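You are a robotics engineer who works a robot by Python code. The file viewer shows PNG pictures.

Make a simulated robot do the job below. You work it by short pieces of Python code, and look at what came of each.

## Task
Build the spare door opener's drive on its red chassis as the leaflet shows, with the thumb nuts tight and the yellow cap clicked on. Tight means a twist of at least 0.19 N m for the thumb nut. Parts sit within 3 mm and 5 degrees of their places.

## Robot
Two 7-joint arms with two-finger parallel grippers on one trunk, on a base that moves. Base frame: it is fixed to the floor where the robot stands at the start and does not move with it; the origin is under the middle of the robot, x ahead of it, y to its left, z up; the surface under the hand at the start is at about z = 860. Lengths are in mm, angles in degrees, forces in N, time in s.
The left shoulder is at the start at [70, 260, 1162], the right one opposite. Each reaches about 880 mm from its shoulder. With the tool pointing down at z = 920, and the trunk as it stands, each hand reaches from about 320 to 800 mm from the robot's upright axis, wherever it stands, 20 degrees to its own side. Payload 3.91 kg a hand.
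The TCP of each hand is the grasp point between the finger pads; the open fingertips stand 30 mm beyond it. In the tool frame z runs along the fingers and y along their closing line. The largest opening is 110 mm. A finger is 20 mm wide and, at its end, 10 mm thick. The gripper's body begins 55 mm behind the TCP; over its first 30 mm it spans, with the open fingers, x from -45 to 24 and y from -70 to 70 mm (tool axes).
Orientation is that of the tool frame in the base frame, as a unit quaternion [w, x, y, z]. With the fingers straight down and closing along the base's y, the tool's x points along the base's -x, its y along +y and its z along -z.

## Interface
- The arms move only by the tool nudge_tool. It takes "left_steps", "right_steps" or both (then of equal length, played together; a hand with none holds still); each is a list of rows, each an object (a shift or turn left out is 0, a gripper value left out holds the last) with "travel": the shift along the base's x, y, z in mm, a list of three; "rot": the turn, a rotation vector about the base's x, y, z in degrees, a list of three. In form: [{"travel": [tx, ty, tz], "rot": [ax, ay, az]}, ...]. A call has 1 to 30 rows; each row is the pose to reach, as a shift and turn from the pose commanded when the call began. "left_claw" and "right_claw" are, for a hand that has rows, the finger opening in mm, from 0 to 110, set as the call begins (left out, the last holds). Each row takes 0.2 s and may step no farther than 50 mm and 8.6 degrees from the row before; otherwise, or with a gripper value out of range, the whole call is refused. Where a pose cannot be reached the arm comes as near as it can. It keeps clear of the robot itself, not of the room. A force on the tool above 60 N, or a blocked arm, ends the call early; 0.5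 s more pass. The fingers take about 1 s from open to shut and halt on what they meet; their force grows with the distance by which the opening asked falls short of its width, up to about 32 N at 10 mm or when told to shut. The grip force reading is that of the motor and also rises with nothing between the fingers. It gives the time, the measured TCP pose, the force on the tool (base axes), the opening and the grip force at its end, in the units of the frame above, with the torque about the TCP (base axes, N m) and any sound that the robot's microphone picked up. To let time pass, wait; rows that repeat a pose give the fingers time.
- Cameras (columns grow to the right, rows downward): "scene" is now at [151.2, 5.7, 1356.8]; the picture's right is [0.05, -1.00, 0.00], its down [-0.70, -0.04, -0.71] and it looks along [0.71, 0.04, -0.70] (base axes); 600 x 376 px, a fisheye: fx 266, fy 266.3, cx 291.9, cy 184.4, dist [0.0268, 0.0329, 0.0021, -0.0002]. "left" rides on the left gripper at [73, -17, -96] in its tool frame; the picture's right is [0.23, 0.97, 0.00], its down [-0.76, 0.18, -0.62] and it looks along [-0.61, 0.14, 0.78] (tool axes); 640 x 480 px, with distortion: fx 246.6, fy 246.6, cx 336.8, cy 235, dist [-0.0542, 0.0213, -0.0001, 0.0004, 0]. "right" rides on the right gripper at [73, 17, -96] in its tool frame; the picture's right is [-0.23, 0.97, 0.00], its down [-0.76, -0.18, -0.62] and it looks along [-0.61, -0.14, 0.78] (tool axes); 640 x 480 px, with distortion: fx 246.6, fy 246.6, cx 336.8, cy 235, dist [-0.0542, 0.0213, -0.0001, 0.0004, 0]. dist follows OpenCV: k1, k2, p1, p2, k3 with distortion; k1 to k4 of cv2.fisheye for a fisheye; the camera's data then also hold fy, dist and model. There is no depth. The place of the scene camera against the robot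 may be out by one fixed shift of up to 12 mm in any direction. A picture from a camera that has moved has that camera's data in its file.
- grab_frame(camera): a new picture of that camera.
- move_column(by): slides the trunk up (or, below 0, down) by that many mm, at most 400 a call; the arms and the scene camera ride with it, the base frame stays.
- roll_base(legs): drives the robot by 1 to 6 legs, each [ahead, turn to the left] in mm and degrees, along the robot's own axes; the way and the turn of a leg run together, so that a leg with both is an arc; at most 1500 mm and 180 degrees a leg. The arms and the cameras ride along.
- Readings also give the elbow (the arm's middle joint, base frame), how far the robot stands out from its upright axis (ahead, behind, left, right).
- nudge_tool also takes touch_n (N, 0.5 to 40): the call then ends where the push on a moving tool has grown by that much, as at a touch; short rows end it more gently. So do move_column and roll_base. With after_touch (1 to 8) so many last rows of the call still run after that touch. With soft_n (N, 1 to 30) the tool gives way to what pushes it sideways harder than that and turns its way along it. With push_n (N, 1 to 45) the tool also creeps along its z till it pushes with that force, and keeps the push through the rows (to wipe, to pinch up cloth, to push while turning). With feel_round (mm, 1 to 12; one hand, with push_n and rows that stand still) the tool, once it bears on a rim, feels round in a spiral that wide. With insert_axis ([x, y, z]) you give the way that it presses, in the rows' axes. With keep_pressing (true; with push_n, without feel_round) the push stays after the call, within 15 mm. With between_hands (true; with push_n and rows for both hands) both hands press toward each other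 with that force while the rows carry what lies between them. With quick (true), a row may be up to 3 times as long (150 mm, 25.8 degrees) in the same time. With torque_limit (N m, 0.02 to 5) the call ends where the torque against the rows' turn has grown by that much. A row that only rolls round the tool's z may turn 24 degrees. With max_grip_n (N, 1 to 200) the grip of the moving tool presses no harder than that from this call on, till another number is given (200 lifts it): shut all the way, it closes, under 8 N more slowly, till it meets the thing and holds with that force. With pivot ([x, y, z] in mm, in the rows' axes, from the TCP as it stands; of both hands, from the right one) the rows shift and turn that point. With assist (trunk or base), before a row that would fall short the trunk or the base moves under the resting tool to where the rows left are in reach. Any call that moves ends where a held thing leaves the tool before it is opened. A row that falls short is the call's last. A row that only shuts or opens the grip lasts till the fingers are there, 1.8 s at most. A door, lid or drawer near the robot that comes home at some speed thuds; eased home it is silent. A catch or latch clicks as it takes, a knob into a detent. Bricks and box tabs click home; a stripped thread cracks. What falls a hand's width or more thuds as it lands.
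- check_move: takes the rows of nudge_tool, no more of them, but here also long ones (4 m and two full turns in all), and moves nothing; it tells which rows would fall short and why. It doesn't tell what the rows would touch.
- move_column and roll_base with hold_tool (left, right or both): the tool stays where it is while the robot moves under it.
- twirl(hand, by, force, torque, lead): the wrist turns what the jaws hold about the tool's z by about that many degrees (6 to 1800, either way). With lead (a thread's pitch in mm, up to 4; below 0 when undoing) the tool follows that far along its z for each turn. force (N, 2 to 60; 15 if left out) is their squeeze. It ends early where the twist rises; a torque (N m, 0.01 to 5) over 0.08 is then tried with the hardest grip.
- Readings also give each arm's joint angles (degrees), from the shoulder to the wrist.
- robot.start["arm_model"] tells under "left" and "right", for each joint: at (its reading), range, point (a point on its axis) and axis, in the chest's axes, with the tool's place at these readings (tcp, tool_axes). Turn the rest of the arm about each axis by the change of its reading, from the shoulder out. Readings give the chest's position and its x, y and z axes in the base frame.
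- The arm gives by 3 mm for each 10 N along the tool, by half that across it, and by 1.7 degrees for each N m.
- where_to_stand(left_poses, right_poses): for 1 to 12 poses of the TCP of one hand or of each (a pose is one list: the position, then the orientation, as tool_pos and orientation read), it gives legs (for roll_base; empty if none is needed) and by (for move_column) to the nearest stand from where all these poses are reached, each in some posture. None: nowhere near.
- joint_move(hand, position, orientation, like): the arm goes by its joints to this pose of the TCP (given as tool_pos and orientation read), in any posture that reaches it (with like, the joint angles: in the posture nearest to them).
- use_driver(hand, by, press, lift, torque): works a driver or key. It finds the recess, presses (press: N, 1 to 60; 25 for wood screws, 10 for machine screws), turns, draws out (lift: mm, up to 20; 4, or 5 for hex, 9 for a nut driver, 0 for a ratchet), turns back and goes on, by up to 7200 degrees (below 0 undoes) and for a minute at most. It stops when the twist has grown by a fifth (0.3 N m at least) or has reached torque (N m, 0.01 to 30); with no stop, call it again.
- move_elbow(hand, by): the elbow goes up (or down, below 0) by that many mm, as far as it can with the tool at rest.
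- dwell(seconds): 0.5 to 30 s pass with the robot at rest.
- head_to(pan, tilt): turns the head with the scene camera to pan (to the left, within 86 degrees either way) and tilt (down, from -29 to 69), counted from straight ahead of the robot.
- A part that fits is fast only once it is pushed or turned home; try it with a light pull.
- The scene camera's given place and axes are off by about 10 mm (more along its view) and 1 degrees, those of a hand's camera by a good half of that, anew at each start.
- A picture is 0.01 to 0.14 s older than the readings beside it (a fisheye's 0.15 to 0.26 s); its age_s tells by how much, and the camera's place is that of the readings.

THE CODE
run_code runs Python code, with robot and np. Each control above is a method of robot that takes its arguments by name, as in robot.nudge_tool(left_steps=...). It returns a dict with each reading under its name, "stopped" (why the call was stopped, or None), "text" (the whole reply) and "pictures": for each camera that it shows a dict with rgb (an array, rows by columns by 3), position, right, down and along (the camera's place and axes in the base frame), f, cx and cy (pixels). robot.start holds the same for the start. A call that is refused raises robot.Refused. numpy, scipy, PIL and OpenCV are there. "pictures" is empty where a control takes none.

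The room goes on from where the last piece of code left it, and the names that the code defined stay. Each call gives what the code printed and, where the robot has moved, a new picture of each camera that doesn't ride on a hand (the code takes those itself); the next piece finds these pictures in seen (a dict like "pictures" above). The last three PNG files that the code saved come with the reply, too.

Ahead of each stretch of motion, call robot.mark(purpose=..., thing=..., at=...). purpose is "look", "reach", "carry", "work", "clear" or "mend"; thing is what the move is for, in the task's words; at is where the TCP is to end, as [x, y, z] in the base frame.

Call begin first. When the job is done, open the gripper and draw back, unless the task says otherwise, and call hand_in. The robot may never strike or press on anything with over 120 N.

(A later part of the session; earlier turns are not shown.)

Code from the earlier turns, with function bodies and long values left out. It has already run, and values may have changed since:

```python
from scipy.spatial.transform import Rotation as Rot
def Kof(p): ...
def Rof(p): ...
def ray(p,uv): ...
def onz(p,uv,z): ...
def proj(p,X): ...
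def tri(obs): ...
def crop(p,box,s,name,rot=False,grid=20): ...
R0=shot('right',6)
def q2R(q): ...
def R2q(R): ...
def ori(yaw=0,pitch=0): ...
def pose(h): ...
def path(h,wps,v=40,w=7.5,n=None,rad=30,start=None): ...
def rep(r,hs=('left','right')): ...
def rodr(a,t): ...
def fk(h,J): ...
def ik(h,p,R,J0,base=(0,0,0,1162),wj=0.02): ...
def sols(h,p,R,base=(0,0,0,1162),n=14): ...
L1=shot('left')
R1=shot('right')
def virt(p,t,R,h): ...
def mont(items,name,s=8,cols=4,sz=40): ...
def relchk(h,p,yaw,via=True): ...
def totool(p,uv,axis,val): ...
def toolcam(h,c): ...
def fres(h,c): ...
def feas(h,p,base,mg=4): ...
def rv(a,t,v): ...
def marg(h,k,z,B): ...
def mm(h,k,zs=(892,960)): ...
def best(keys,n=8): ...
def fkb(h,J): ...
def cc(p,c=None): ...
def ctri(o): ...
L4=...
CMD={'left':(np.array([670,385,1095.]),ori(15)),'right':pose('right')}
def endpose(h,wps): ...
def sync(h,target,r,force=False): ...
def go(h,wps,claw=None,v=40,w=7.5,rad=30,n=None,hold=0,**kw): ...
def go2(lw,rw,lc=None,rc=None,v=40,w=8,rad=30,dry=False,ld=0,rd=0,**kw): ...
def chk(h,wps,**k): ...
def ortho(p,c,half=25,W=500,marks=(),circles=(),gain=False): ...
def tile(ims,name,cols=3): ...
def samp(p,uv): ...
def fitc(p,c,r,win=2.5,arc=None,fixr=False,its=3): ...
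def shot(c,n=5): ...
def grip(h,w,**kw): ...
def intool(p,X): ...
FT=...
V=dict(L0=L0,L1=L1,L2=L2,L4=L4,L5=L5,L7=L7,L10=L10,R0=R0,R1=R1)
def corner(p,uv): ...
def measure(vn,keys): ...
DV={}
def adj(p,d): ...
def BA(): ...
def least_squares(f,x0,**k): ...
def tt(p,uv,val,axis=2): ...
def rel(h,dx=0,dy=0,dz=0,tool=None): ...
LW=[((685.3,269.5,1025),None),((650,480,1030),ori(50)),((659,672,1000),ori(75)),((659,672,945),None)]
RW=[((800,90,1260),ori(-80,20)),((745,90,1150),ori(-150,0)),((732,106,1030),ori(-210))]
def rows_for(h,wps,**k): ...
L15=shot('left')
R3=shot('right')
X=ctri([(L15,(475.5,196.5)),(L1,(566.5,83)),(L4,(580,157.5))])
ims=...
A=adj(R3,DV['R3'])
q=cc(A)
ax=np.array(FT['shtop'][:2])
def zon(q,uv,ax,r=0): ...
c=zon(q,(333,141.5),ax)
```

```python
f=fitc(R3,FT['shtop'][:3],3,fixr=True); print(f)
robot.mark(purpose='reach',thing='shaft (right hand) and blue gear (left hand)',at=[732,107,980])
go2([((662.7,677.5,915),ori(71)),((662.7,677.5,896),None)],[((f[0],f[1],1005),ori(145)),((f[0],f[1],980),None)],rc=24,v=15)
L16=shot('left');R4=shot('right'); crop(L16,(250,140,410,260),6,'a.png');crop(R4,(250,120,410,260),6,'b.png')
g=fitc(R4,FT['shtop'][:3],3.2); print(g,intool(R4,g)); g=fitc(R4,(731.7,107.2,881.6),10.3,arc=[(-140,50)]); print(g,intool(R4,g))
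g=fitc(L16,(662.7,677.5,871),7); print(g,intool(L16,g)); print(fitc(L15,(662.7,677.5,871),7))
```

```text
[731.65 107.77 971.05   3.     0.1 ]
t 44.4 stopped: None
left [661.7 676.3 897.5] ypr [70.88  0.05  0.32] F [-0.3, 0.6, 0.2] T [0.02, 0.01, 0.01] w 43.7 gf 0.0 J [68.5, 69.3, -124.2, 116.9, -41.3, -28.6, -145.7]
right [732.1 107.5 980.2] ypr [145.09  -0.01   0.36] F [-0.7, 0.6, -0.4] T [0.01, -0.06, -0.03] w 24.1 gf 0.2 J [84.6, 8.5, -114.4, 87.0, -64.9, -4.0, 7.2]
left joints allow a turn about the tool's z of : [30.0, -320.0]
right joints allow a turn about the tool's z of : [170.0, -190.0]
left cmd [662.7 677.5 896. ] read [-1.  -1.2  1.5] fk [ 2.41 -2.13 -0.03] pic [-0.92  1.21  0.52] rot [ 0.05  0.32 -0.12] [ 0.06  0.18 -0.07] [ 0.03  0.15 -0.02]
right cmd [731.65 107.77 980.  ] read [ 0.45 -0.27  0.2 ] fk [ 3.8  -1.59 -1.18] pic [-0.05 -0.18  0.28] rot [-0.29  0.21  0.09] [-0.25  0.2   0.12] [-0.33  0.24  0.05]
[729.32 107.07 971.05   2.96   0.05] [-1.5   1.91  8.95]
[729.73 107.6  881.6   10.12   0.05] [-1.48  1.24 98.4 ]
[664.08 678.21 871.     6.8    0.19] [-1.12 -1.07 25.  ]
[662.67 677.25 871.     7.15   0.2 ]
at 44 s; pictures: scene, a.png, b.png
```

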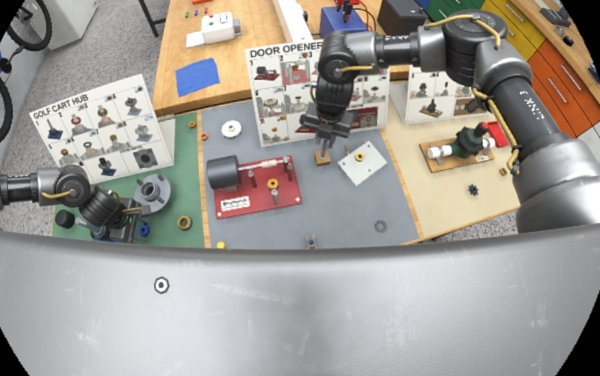

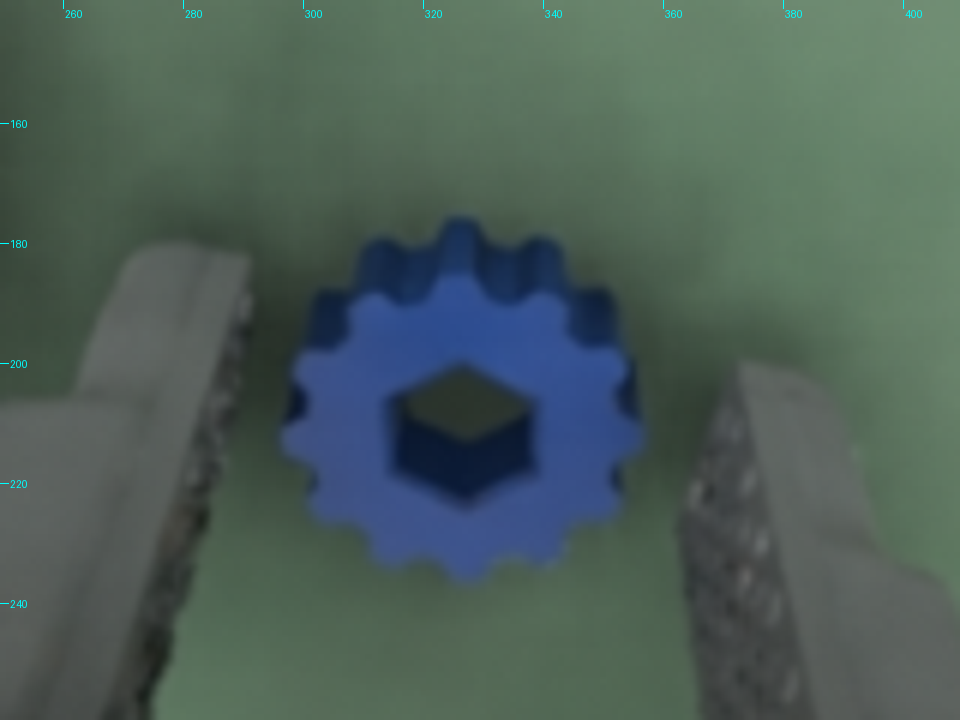

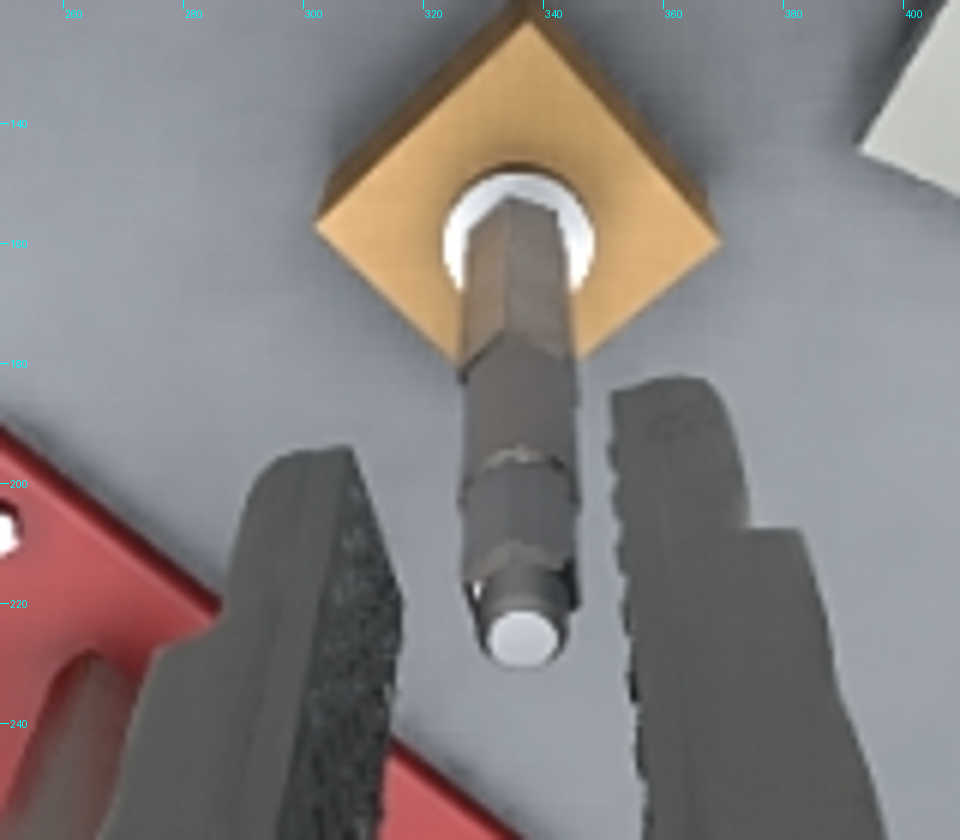

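```python
go2([(rel('left',dz=-2,tool=(-1.3,-1.0)),None)],[(rel('right',tool=(-1.4,1.6)),None)],lc=0,rc=0,v=.6,max_grip_n=30)
L17=shot('left');R5=shot('right'); crop(L17,(250,140,410,260),6,'a.png');crop(R5,(250,120,410,260),6,'b.png')
g=fitc(R5,(729.5,107.3,971),3.0); print(g,intool(R5,g)); g=fitc(R5,(729.7,107.4,881.6),10.2,arc=[(-140,50)]); print(g,intool(R5,g))
g=fitc(L17,(664,678.3,870),7); print(g,intool(L17,g))
```

```text
t 46.1 stopped: None
left [663.4 678.1 895.9] ypr [70.88  0.09  0.07] F [-1.7, 0.1, 4.7] T [0.02, 0.03, 0.01] w 32.4 gf 31.9 J [68.3, 69.4, -124.1, 116.5, -40.9, -28.4, -146.3]
right [729.7 107.5 980.9] ypr [145.09   0.14   0.07] F [1.0, 0.8, -0.5] T [0.11, -0.1, 0.02] w 11.4 gf 31.6 J [84.6, 8.9, -114.3, 87.9, -64.8, -4.6, 7.6]
left joints allow a turn about the tool's z of : [30.0, -320.0]
right joints allow a turn about the tool's z of : [170.0, -190.0]
left cmd [664.07 678.4  894.  ] read [-0.67 -0.3   1.9 ] fk [ 2.4  -1.88  0.77] pic [0.63 0.53 1.92] rot [-0.07  0.09 -0.12] [-0.02  0.06 -0.15] [-0.06  0.04 -0.13]
right cmd [729.59 107.26 980.  ] read [0.11 0.24 0.9 ] fk [ 3.85 -1.41 -0.79] pic [-1.37  1.48 -0.9 ] rot [-0.14 -0.07  0.09] [-0.16 -0.1   0.12] [-0.24  0.04  0.18]
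[729.08 108.68 971.     3.36   0.15] [-1.23 -0.87  9.  ]
[729.42 106.57 881.6    9.98   0.06] [ 0.26  0.66 98.4 ]
[664.58 679.48 870.     6.99   0.24] [-1.18 -0.13 24.  ]
at 46 s; pictures: scene, a.png, b.png
```

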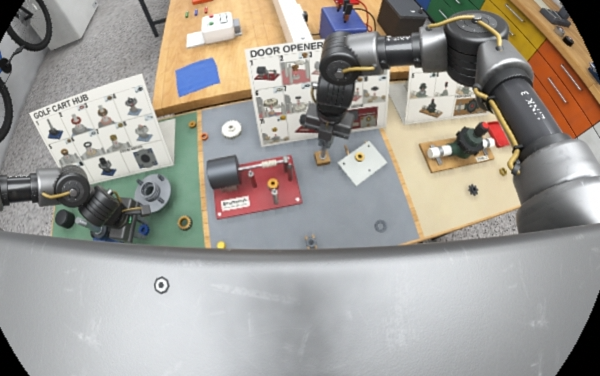

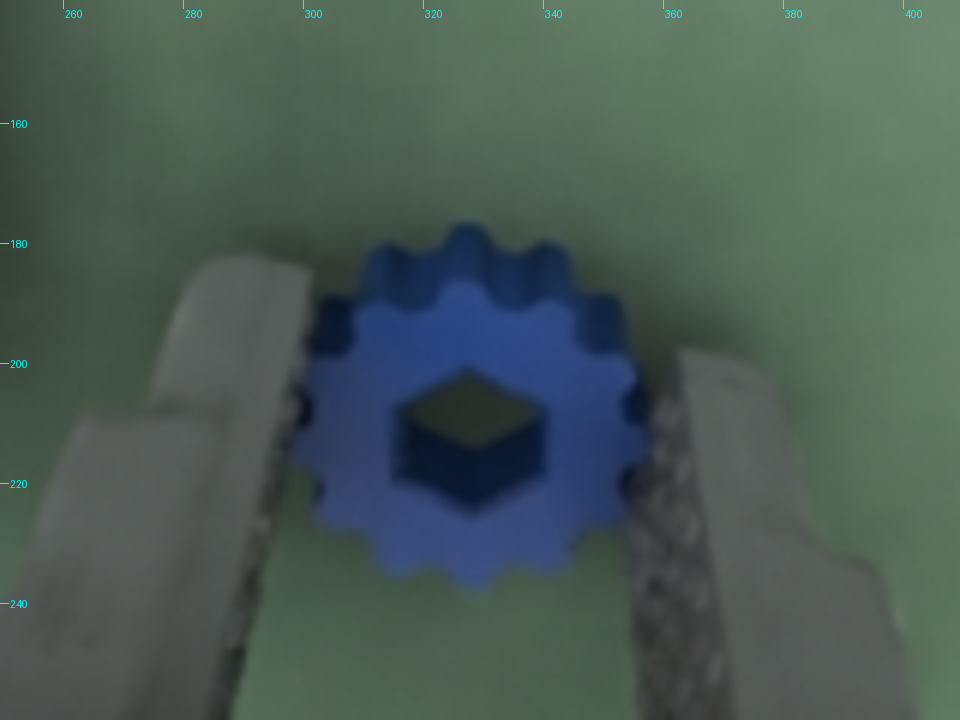

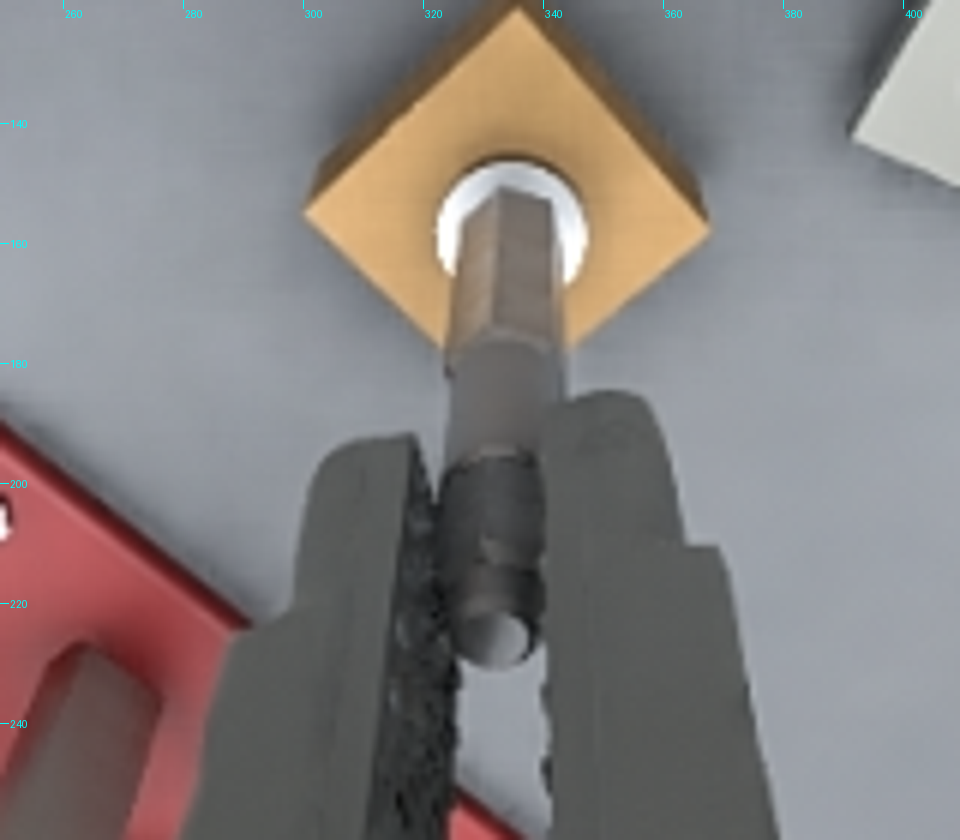

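```python
tile([ortho(R4,(729.7,107.6,881.6),14),ortho(R5,(729.4,106.6,881.6),14),ortho(R4,(729.5,107.3,965),9,gain=True),ortho(R5,(729.3,107.5,965),9,gain=True),ortho(R4,(729.5,107.3,948),9,gain=True),ortho(R5,(729.3,107.5,948),9,gain=True)],'a.png')
q=cc(R4);ax=np.array([729.7,107.5])
print('hex1 end',zon(q,(333.5,174.3),ax,6.9),'round end',zon(q,(336,193.8),ax,5.8),'hex2 start',zon(q,(334,195.5),ax,5.5),'hex2 end',zon(q,(334,209.7),ax,5.5),'top',zon(q,(336.6,225.7),ax,0))
```

```text
hex1 end [735.5  103.43 922.59] round end [733.47 103.09 946.97] hex2 start [734.13 104.08 948.47] hex2 end [734.02 103.99 963.76] top [729.28 107.12 970.68]
at 46 s; pictures: a.png
```

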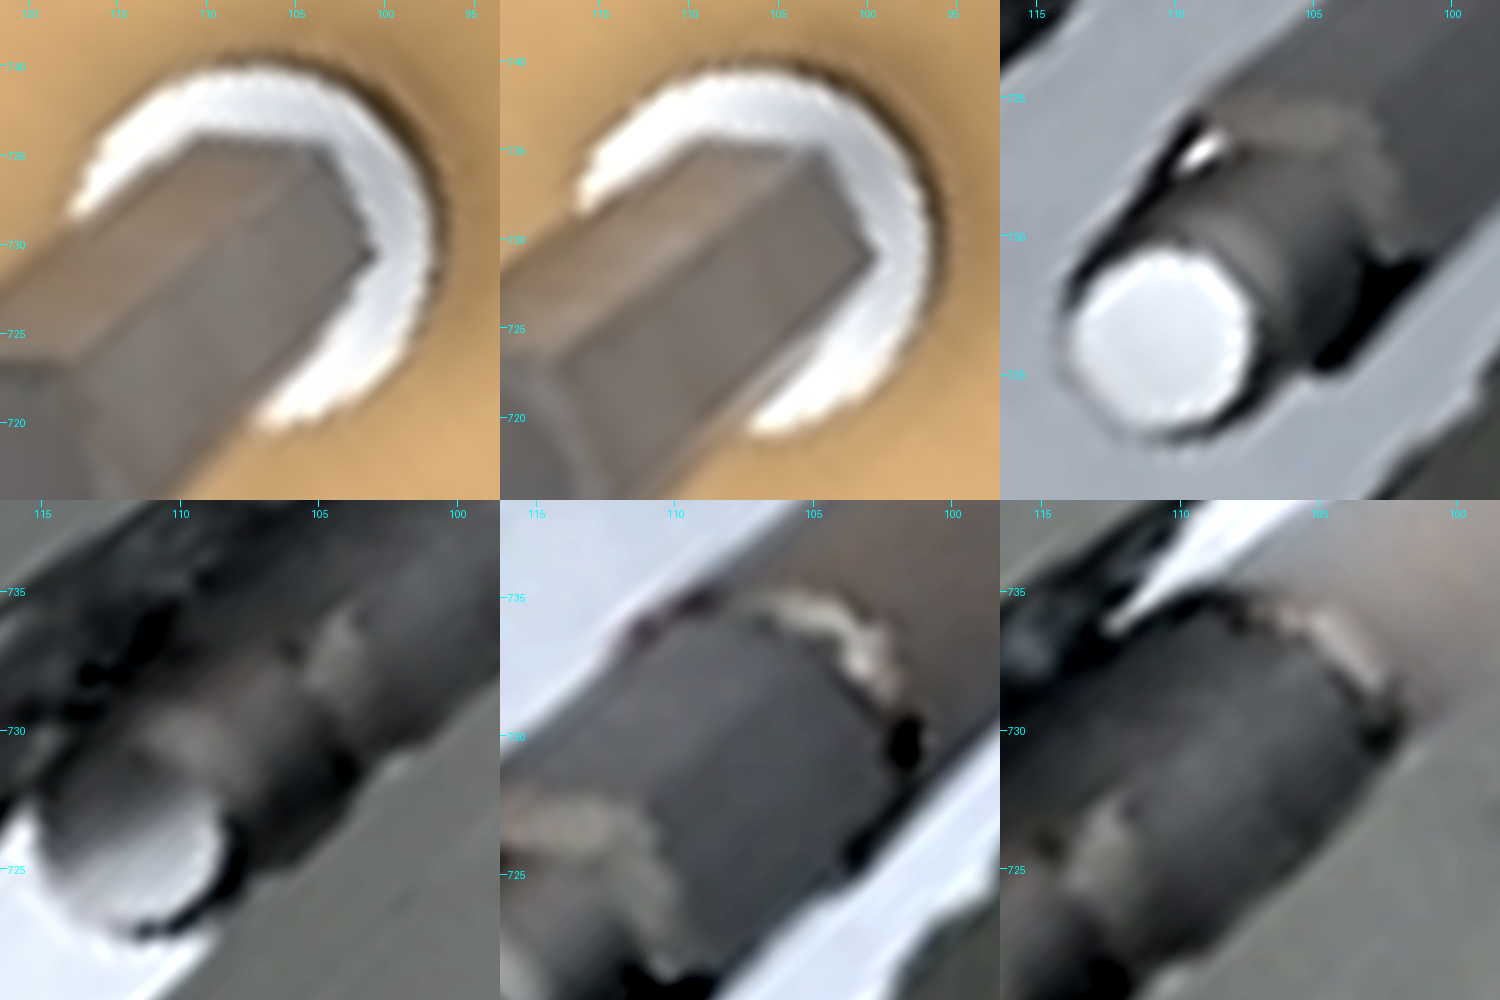

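```python
robot.mark(purpose='carry',thing='shaft',at=[687,270,987])
p=CMD['right'][0]; pl=CMD['left'][0]
go2([((pl[0],pl[1],960),None),((665,460,1025),ori(25))],[((p[0],p[1],1030),None),((660,170,1035),None),((655,235,1035),None),((686.7,270.6,1035),ori(150))],v=22,rad=22)
R6=shot('right');L18=shot('left'); crop(R6,(280,100,390,240),7,'a.png',grid=10);crop(L18,(0,0,640,340),2,'b.png',grid=50);crop(R6,(100,0,560,300),3,'c.png',grid=50)
```

```text
t 49.5 stopped: None
left [ 663.7  459.3 1025. ] ypr [25.07 -0.11 -0.02] F [0.4, -0.4, -1.5] T [-0.03, 0.0, -0.01] w 32.4 gf 31.6 J [88.0, 32.6, -117.5, 136.0, -70.6, -21.4, -128.4]
right [ 686.   273.1 1036.4] ypr [149.98   0.14   0.08] F [0.0, 0.2, -1.4] T [0.02, -0.01, 0.02] w 11.4 gf 31.9 J [90.6, -11.0, -111.5, 93.1, -68.5, -0.6, 27.5]
left joints allow a turn about the tool's z of : [40.0, -300.0]
right joints allow a turn about the tool's z of : [150.0, -200.0]
right cmd [ 686.7  270.6 1035. ] read [-0.7  2.5  1.4] fk [ 2.34 -0.56  0.26] pic [-0.01  2.38 -0.39] rot [-0.14 -0.08 -0.02] [-0.12 -0.05 -0.06] [-0.21  0.   -0.02]
left cmd [ 665.  460. 1025.] read [-1.3 -0.7  0. ] fk [ 0.94 -1.36 -0.41] pic [-0.92  0.87 -1.38] rot [ 0.02 -0.11  0.07] [ 0.09 -0.08  0.01] [-0.09 -0.09  0.05]
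at 50 s; pictures: scene, a.png, b.png, c.png
```

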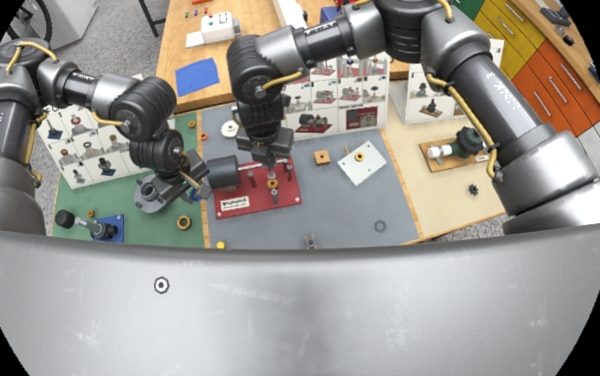

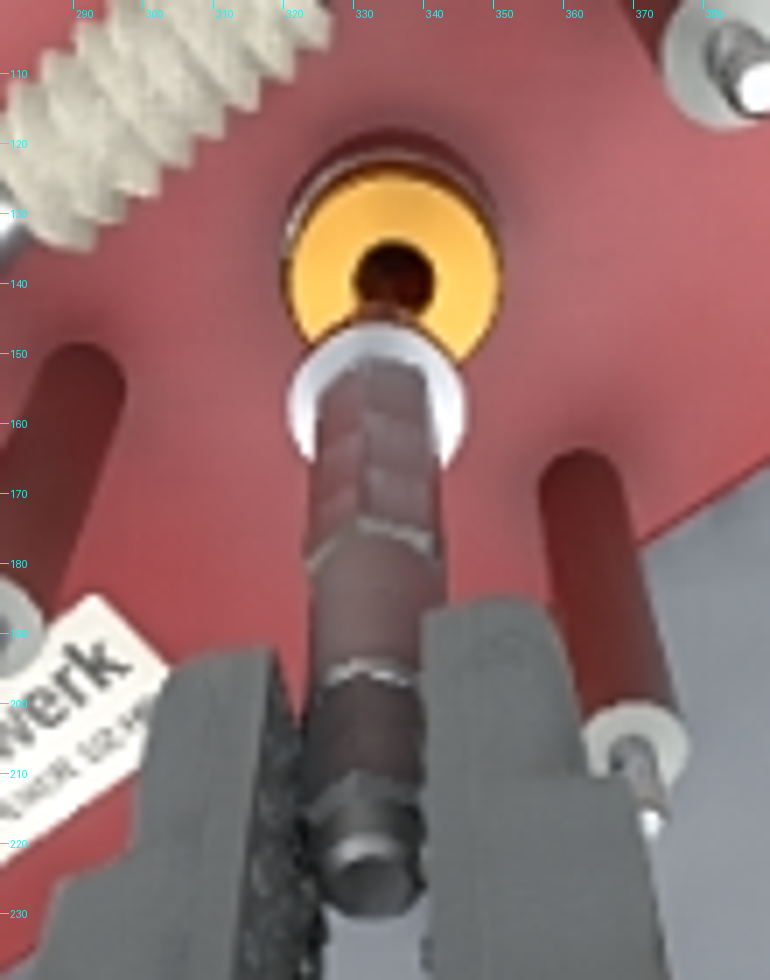

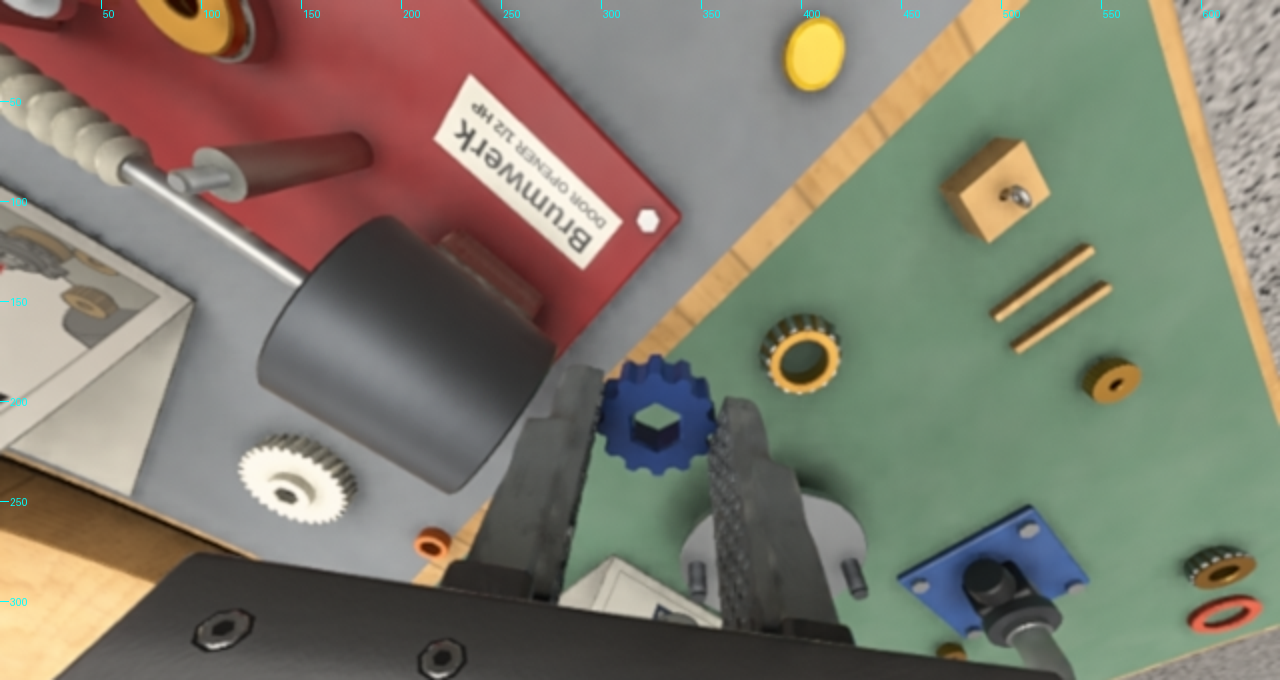

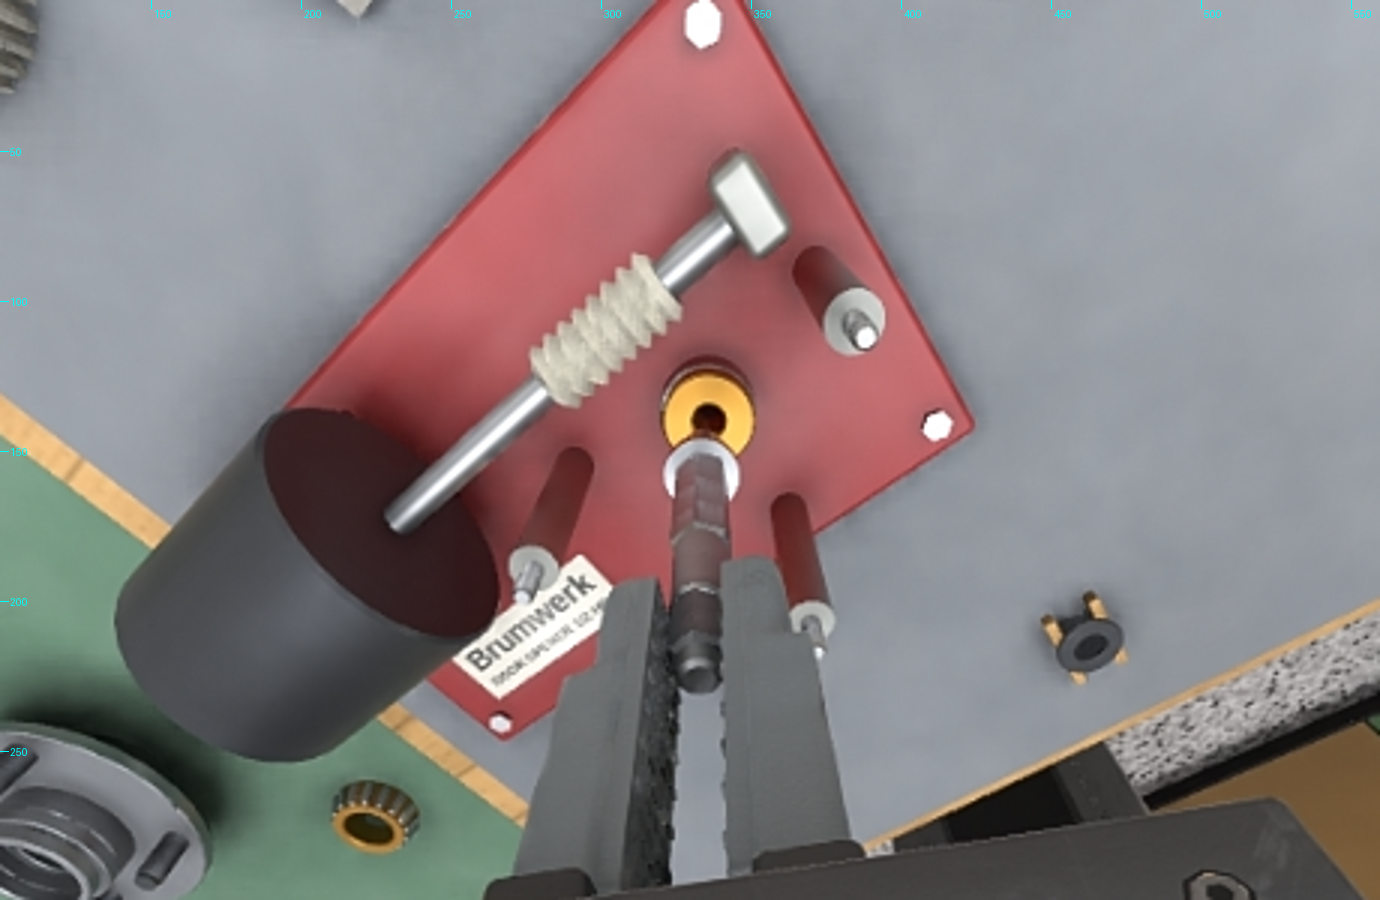

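```python
V['R6']=R6;V['L18']=L18
ims=measure('R6','b1 b2 b3 pR sR pL')+measure('L18','b2 l1 l2 l3 l4 pL nutA'); BA(); print()
g=fitc(R6,(686.7,270.6,885),5.4,arc=[(-170,90)]); g2=fitc(R6,g[:3],14,arc=[(-160,80)],win=1.5); print('bore',g,intool(R6,g),g2,intool(R6,g2)); print(intool(adj(R6,DV['R6']),FT['seat']))
c=fitc(R6,R6['tcp']-[0,0,98.4],10.1,arc=[(-140,50)]); print('collar',c,intool(R6,c))
print('pin',tt(R6,[(333.7,142.2),(330,144.3),(337.7,144.3)],116))
tile(ims,'a.png',8);tile([ortho(R6,g[:3],18,circles=[g[[0,1,3]],g2[[0,1,3]]]),ortho(R6,c[:3],18,circles=[c[[0,1,3]]])],'b.png')
```

```text
L0 [-0.66  0.09 -0.19  0.04  0.08  0.11] max px 0.35 l4
L1 [-0.85 -0.13 -1.76 -0.12 -0.04 -0.05] max px 0.17 l4
L10 [ 1.48 -0.11  0.5   0.1   0.09 -0.01] max px 0.5 sF
L15 [ 0.44  0.34  0.34  0.01  0.   -0.01] max px 0.03 blue
L18 [-1.18 -0.94  0.14 -0.01 -0.03 -0.02] max px 0.13 pL
L2 [ 0.6  -0.29  0.2  -0.05 -0.05 -0.01] max px 0.2 b3
L4 [ 0.06  0.31 -0.39 -0.01  0.03  0.16] max px 0.33 sR
L5 [-2.27 -0.05  0.85  0.02  0.01 -0.19] max px 0.16 bush0
L7 [ 0.6   0.58  0.01  0.   -0.    0.02] max px 0.02 b1
R0 [ 0.43  0.85 -0.15  0.   -0.04  0.02] max px 0.42 pL
R1 [-0.04  0.06 -0.78 -0.02  0.04  0.  ] max px 0.26 sR
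R3 [ 0.19 -1.39  0.12 -0.04  0.06 -0.02] max px 0.13 b1
R6 [ 0.69  0.51  0.83 -0.01 -0.04 -0.01] max px 0.3 pR
{'left': array([-2.1 ,  3.06,  4.94,  0.07,  0.56, -0.2 ]), 'right': array([-0.67,  1.35,  0.95, -0.  ,  0.09, -0.42])}
b1 [627.7  215.96 870.41]; b2 [648.08 437.31 870.41]; b3 [760.63 203.98 870.4 ]; blue [663.33 679.22 867.79]; bush0 [571.67 369.14 880.  ]; l1 [648.65 349.26 867.02]; l2 [656.09 428.68 867.02]; l3 [686.05 425.76 867.03]; l4 [678.68 346.22 867.03]; nutA [549.62 694.37 870.96]; pF [637.11 275.31 946.12]; pL [703.49 321.19 946.12]; pR [693.94 218.01 946.12]; plb [699.47  -2.69 880.46]; sF [637.08 275.3  962.49]; sL [703.49 321.19 962.49]; sR [693.93 218.02 962.5 ]; seat [686.61 270.6  879.65]; shtop [731.8  106.41 970.95]; 
bore [685.6  270.   885.     5.75   0.1 ] [ -0.66   1.07 150.  ] [685.49 270.08 885.    14.34   0.11] [ -0.79   1.06 150.  ]
[ -0.53   0.85 156.18]
collar [687.78 270.43 936.6   10.05   0.06] [ 1.02 -0.39 98.4 ]
pin [[  8.19   1.4  116.  ]
 [  7.15  -2.08 116.  ]
 [  5.7    4.32 116.  ]]
at 50 s; pictures: a.png, b.png
```

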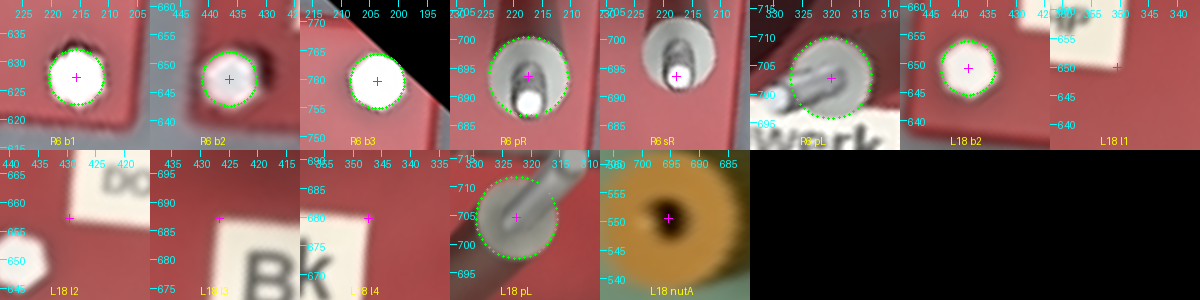

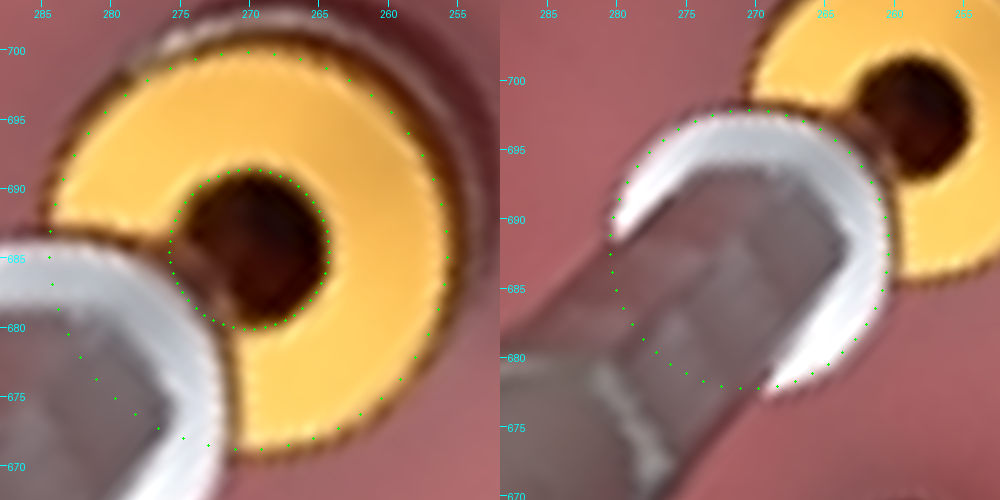

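```python
Rt=ori(150)*Rot.from_rotvec([0.2,-1.2,0],degrees=True); print(Rt.apply([.025,.005,1]))
pin=np.array([1.7,-.3,119.]); tgt=np.array([685.6,270.05,890.])
go('right',[(tgt-Rt.apply(pin),Rt)],v=12)
R7=shot('right'); g=fitc(R7,(685.6,270,885),14.35,arc=[(-140,60)],fixr=True,win=2); print(g,'pin',R7['tcp']+Rt.apply(pin))
c=fitc(R7,R7['tcp']+Rt.apply([1,-.4,98.4]),10.05,arc=[(-140,50)],win=1.5); print('collar',c,intool(R7,c))
for k in('pR','sR','b1'): print(k,fitc(R7,FT[k][:3],FT[k][3])[:2]-fitc(R6,FT[k][:3],FT[k][3])[:2])
crop(R7,(290,110,380,200),9,'a.png',grid=10)
```

```text
[ 0. -0. -1.]
t 50.5 stopped: None
right [ 686.3  268.2 1010.6] ypr [150.21  -1.34  -0.12] F [-0.9, 0.4, 0.8] T [0.0, 0.07, 0.03] w 11.4 gf 32.5 J [87.5, -10.4, -113.3, 90.9, -66.6, -1.6, 24.7]
right joints allow a turn about the tool's z of : [150.0, -210.0]
right cmd [ 685.93  269.03 1009.01] read [ 0.37 -0.83  1.59] fk [ 1.19 -2.65  0.07] pic [-2.02 -0.86  0.37] rot [-0.    0.16  0.2 ] [-0.07  0.2   0.08] [-0.07  0.24  0.02]
[687.02 272.43 885.    14.35   0.1 ] pin [685.6  270.05 890.  ]
collar [685.55 269.95 910.61   9.92   0.08] [ 1.27 -0.26 98.39]
pR [1.1  2.31]
sR [1.24 2.32]
b1 [1.77 2.25]
at 51 s; pictures: scene, a.png
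```

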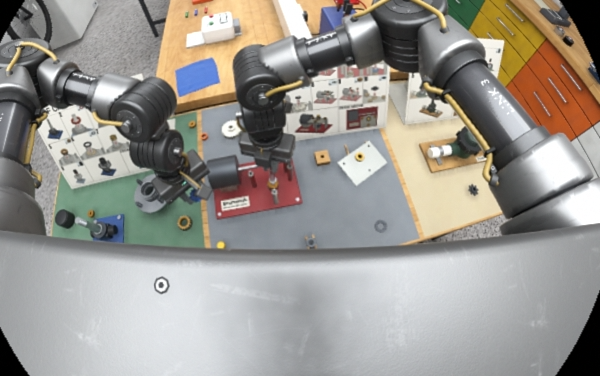

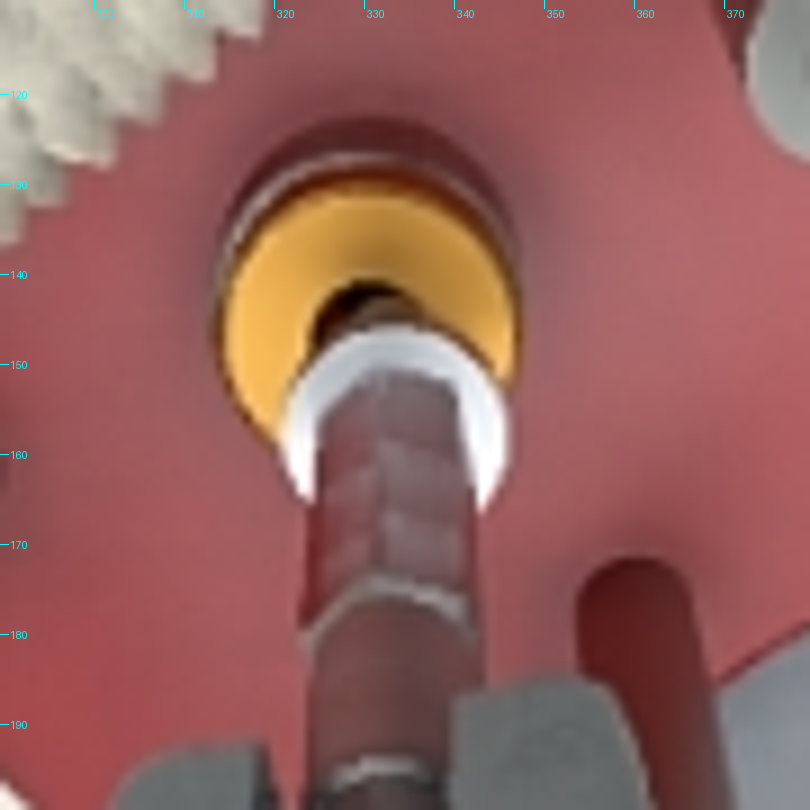

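```python
go('right',[(rel('right',1.3,2.3,-1.5),None)],n=2)
R8=shot('right',3); g=fitc(R8,(687,272.4,885),14.35,arc=[(-140,60)],fixr=True,win=2); e=g[:2]-(R8['tcp']+Rt.apply(pin))[:2]; print(e)
if np.linalg.norm(e)<1.0:
    go('right',[(rel('right',0,0,-24),None)],v=3,touch_n=5)
R9=shot('right',3); crop(R8,(290,110,380,200),7,'a.png',grid=10);crop(R9,(290,110,380,240),7,'b.png',grid=10)
```

```text
t 51.2 stopped: None
right [ 685.9  270.4 1010.2] ypr [150.09  -1.17   0.07] F [0.2, -1.6, 5.8] T [-0.14, 0.04, -0.01] w 11.4 gf 31.7 J [87.5, -11.0, -113.3, 90.1, -66.8, -1.4, 24.6]
right joints allow a turn about the tool's z of : [150.0, -210.0]
right cmd [ 687.23  271.33 1007.51] read [-1.33 -0.93  2.69] fk [ 1.72 -2.18  1.69] pic [-2.19 -0.9   2.86] rot [-0.25  0.11  0.1 ] [-0.29  0.11  0.05] [-0.22  0.16 -0.09]
[0.74 0.27]
t 52.2 stopped: stopped in row 2 (right hand): the force on the tool changed by as much as was asked; the commanded pose now lies on the row's line, as far along as the tool got
right [ 687.2  270.5 1009.7] ypr [149.87  -1.34  -0.11] F [1.2, -0.3, -0.3] T [0.04, -0.05, 0.01] w 11.4 gf 31.9 J [87.4, -10.9, -113.2, 89.9, -66.6, -1.4, 24.4]
right joints allow a turn about the tool's z of : [150.0, -210.0]
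stopped in row 2 (right hand) : the force on the tool changed by as much as was asked; the commanded pose now lies on the row's line, as far along as the tool got
right resync, off by [-0.03 -0.83 26.19] 0.2
right cmd [ 687.2  270.5 1009.7] read [0. 0. 0.] fk [ 2.78 -0.57 -0.69] pic [-1.4   1.5   1.39] rot [-0.01  0.16 -0.13] [ 0.02  0.1  -0.04] [ 0.    0.18 -0.09]
at 52 s; pictures: scene, a.png, b.png
```

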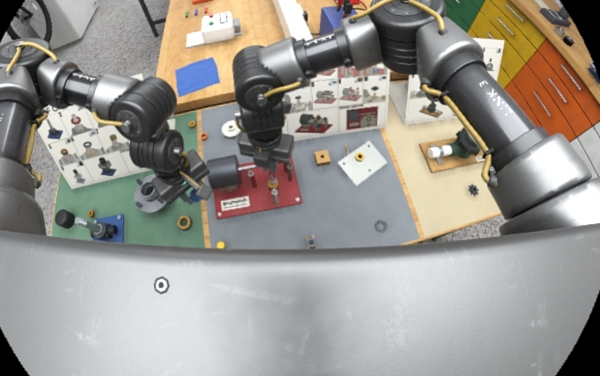

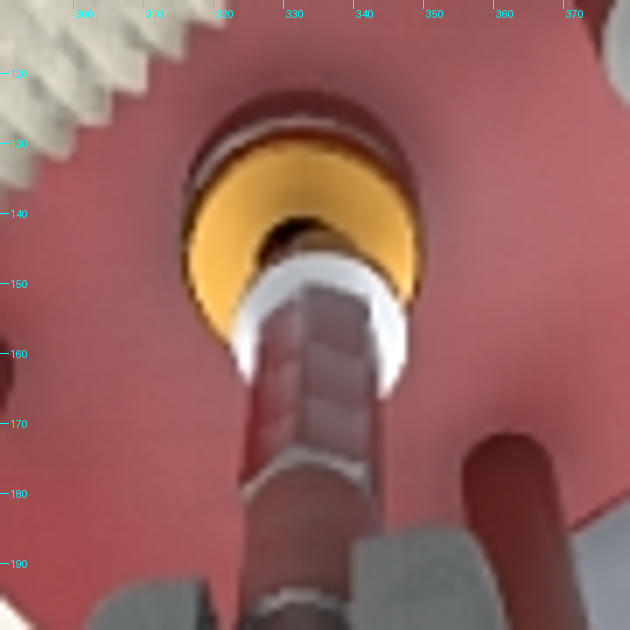

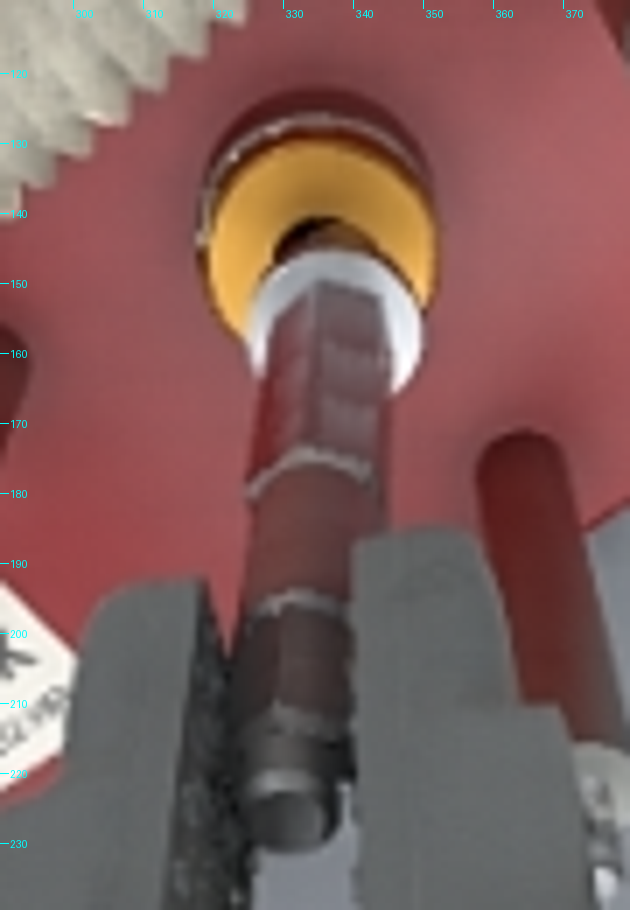

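```python
R9=shot('right',8); Rc=CMD['right'][1]
g=fitc(R9,(686.5,271,886.5),14.3,arc=[(-140,60)],fixr=True,win=2); print('bush',g,intool(R9,g))
c=fitc(R9,R9['tcp']+Rc.apply([1,3,98.4]),10.0,arc=[(-140,50)],win=2); ct=intool(R9,c); print('collar',c,ct)
top=tt(R9,[(330.5,226.5)],9)[0]; print('top',top,tt(R6,[(332,226)],9),tt(R5,[(332.4,225.9)],9))
d=(ct-top)/(ct[2]-top[2]); pin=ct+d*23; print(d,pin,R9['tcp']+Rc.apply(pin))
tile([ortho(R9,g[:3],12,circles=[(g[0],g[1],5.6)],gain=True),ortho(R9,R9['tcp']+Rc.apply(top),8,gain=True)],'a.png')
```

```text
right cmd [ 687.2  270.5 1009.7] read [0. 0. 0.] fk [ 2.78 -0.57 -0.69] pic [-1.4   1.5   1.39] rot [-0.01  0.16 -0.13] [ 0.02  0.1  -0.04] [ 0.    0.18 -0.09]
bush [686.05 270.08 886.5   14.3    0.18] [  1.8    1.37 123.19]
collar [685.05 269.06 911.29  10.1    0.06] [ 0.92  2.67 98.4 ]
top [-1.18 -1.33  9.  ] [[-1.04 -0.48  9.  ]] [[-1.02 -0.26  9.  ]]
[0.02 0.04 1.  ] [  1.47   3.69 121.4 ] [684.63 268.21 888.28]
at 52 s; pictures: a.png
```

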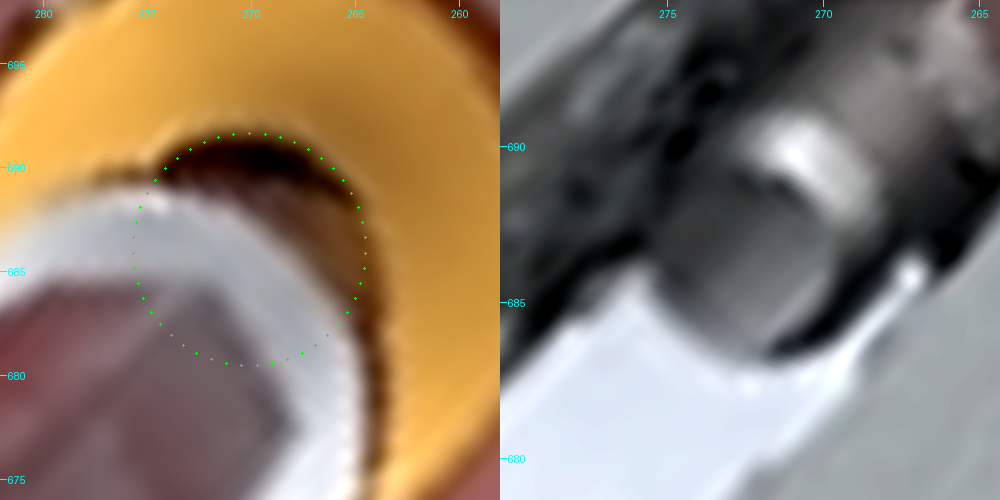

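```python
def shaftoff(name):
    p=shot('right',5); Rc=p['R']
    g=fitc(p,(686.3,270.5,886.5),14.3,arc=[(-140,60)],fixr=True,win=2.5)
    c=fitc(p,p['tcp']+Rc.apply([1,1.5,98.4]),10.05,arc=[(-140,50)],win=2.5,fixr=True,its=4); ct=intool(p,c)
    pv=np.array([-.5,-.3,30]); pin=ct+(ct-pv)/68.4*23; e=g[:2]-(p['tcp']+Rc.apply(pin))[:2]; print('bush',g,'collar',ct,c[4],'err',e)
    crop(p,(290,110,380,240),7,name,grid=10); return e
go('right',[(rel('right',0,0,3),None),(rel('right',1.4,1.9,3),None)],v=1.5,rad=.5)
e=shaftoff('a.png')
```

```text
t 53.1 stopped: None
right [ 687.8  271.1 1011.8] ypr [149.87  -1.34  -0.11] F [0.5, 0.0, -1.0] T [-0.01, -0.01, -0.01] w 11.4 gf 31.6 J [87.7, -11.1, -113.0, 89.7, -66.8, -1.0, 24.3]
right joints allow a turn about the tool's z of : [150.0, -210.0]
right cmd [ 688.6  272.4 1012.7] read [-0.8 -1.3 -0.9] fk [ 2.53 -1.27 -0.97] pic [-0.81  0.63 -0.34] rot [-0.01  0.16 -0.13] [-0.03  0.13  0.08] [-0.02  0.18  0.04]
bush [685.63 271.68 886.5   14.3    0.12] collar [ 0.95  2.67 98.4 ] 0.056119984921407545 err [-0.39  1.53]
at 53 s; pictures: scene, a.png
```

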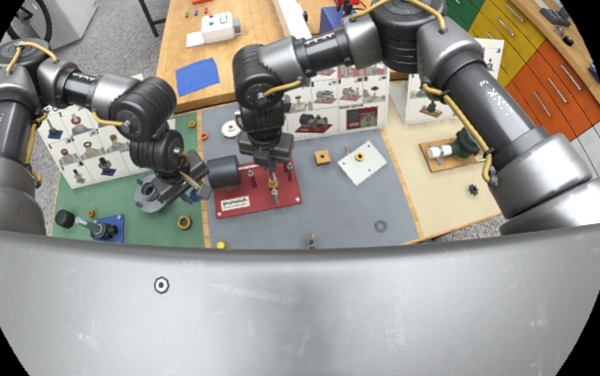

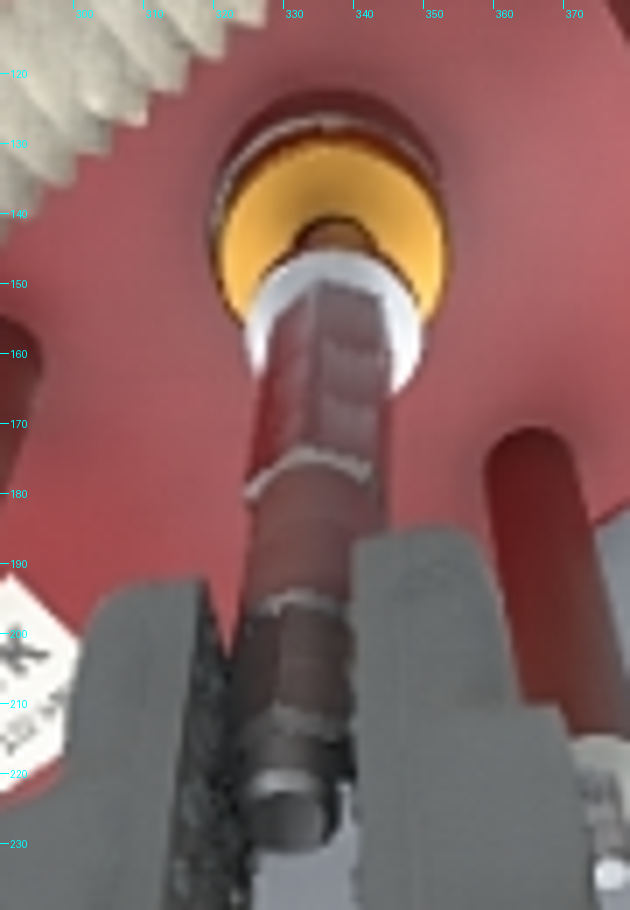

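```python
go('right',[(rel('right',-.1,1.2,-1),None),(rel('right',-.1,1.2,-6),None),(rel('right',-.8,0,-24),None)],v=1.5,rad=.3,touch_n=4)
p=shot('right',3); crop(p,(290,110,380,240),7,'a.png',grid=10)
```

```text
t 56.8 stopped: None
right [687.9 273.1 991.3] ypr [149.87  -1.34  -0.11] F [-0.1, 0.8, 0.8] T [0.02, 0.09, 0.03] w 11.4 gf 31.8 J [85.2, -11.8, -114.7, 87.1, -65.5, -2.4, 22.6]
right joints allow a turn about the tool's z of : [150.0, -210.0]
right cmd [687.8 272.4 988.7] read [0.1 0.7 2.6] fk [3.41 0.39 0.87] pic [0.17 2.77 1.22] rot [-0.01  0.16 -0.13] [-0.04  0.1   0.11] [-0.12  0.12 -0.06]
at 57 s; pictures: scene, a.png
```

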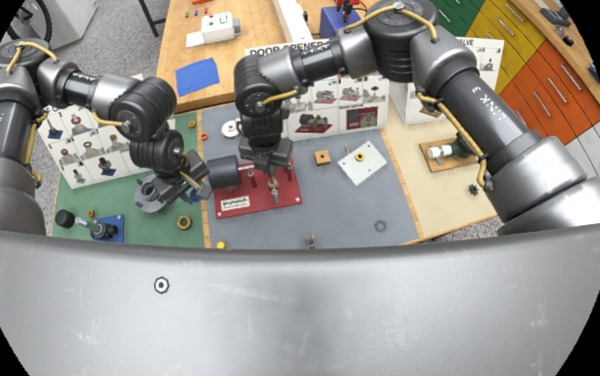

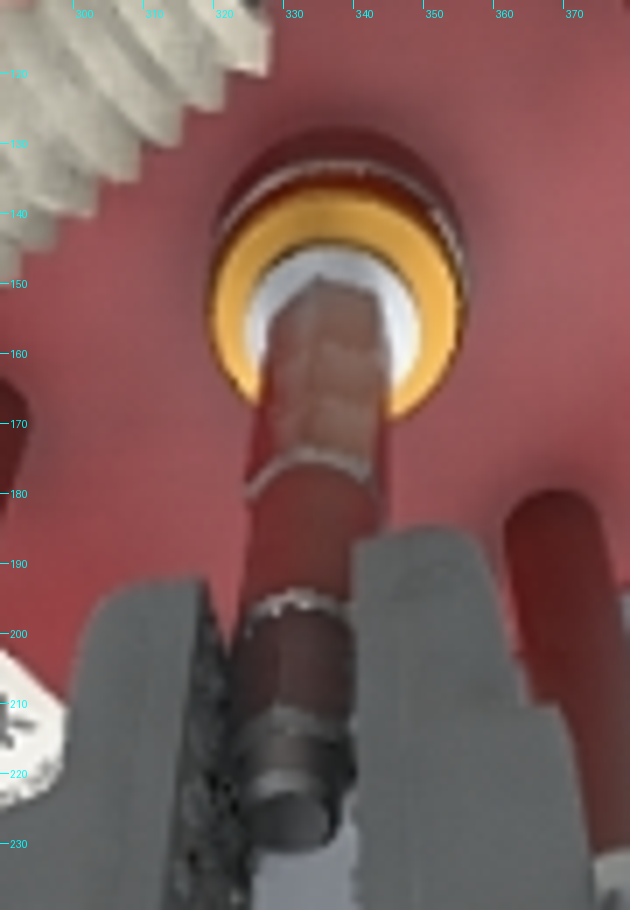

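```python
go('right',[(rel('right',-1.2,-2.2,-2.5),None),(rel('right',-1.4,-2.6,-9),None)],v=1.8,rad=.3,touch_n=6)
p=shot('right',3); crop(p,(290,110,380,240),7,'a.png',grid=10)
```

```text
t 58.0 stopped: stopped in row 3 (right hand): the force on the tool changed by as much as was asked; the commanded pose now lies on the row's line, as far along as the tool got
right [687.  271.  990.1] ypr [149.87  -1.34  -0.11] F [-0.2, -0.8, -0.3] T [-0.07, 0.09, -0.01] w 11.4 gf 31.9 J [85.1, -11.4, -114.6, 87.5, -65.5, -2.7, 22.7]
right joints allow a turn about the tool's z of : [150.0, -210.0]
stopped in row 3 (right hand) : the force on the tool changed by as much as was asked; the commanded pose now lies on the row's line, as far along as the tool got
right resync, off by [ 0.6  1.2 10.4] 0.2
right cmd [687.  271.  990.1] read [0. 0. 0.] fk [ 3.64 -0.1  -0.88] pic [0.16 2.04 0.18] rot [-0.01  0.16 -0.13] [ 0.06  0.06 -0.03] [ 0.05  0.13 -0.05]
at 58 s; pictures: scene, a.png
```

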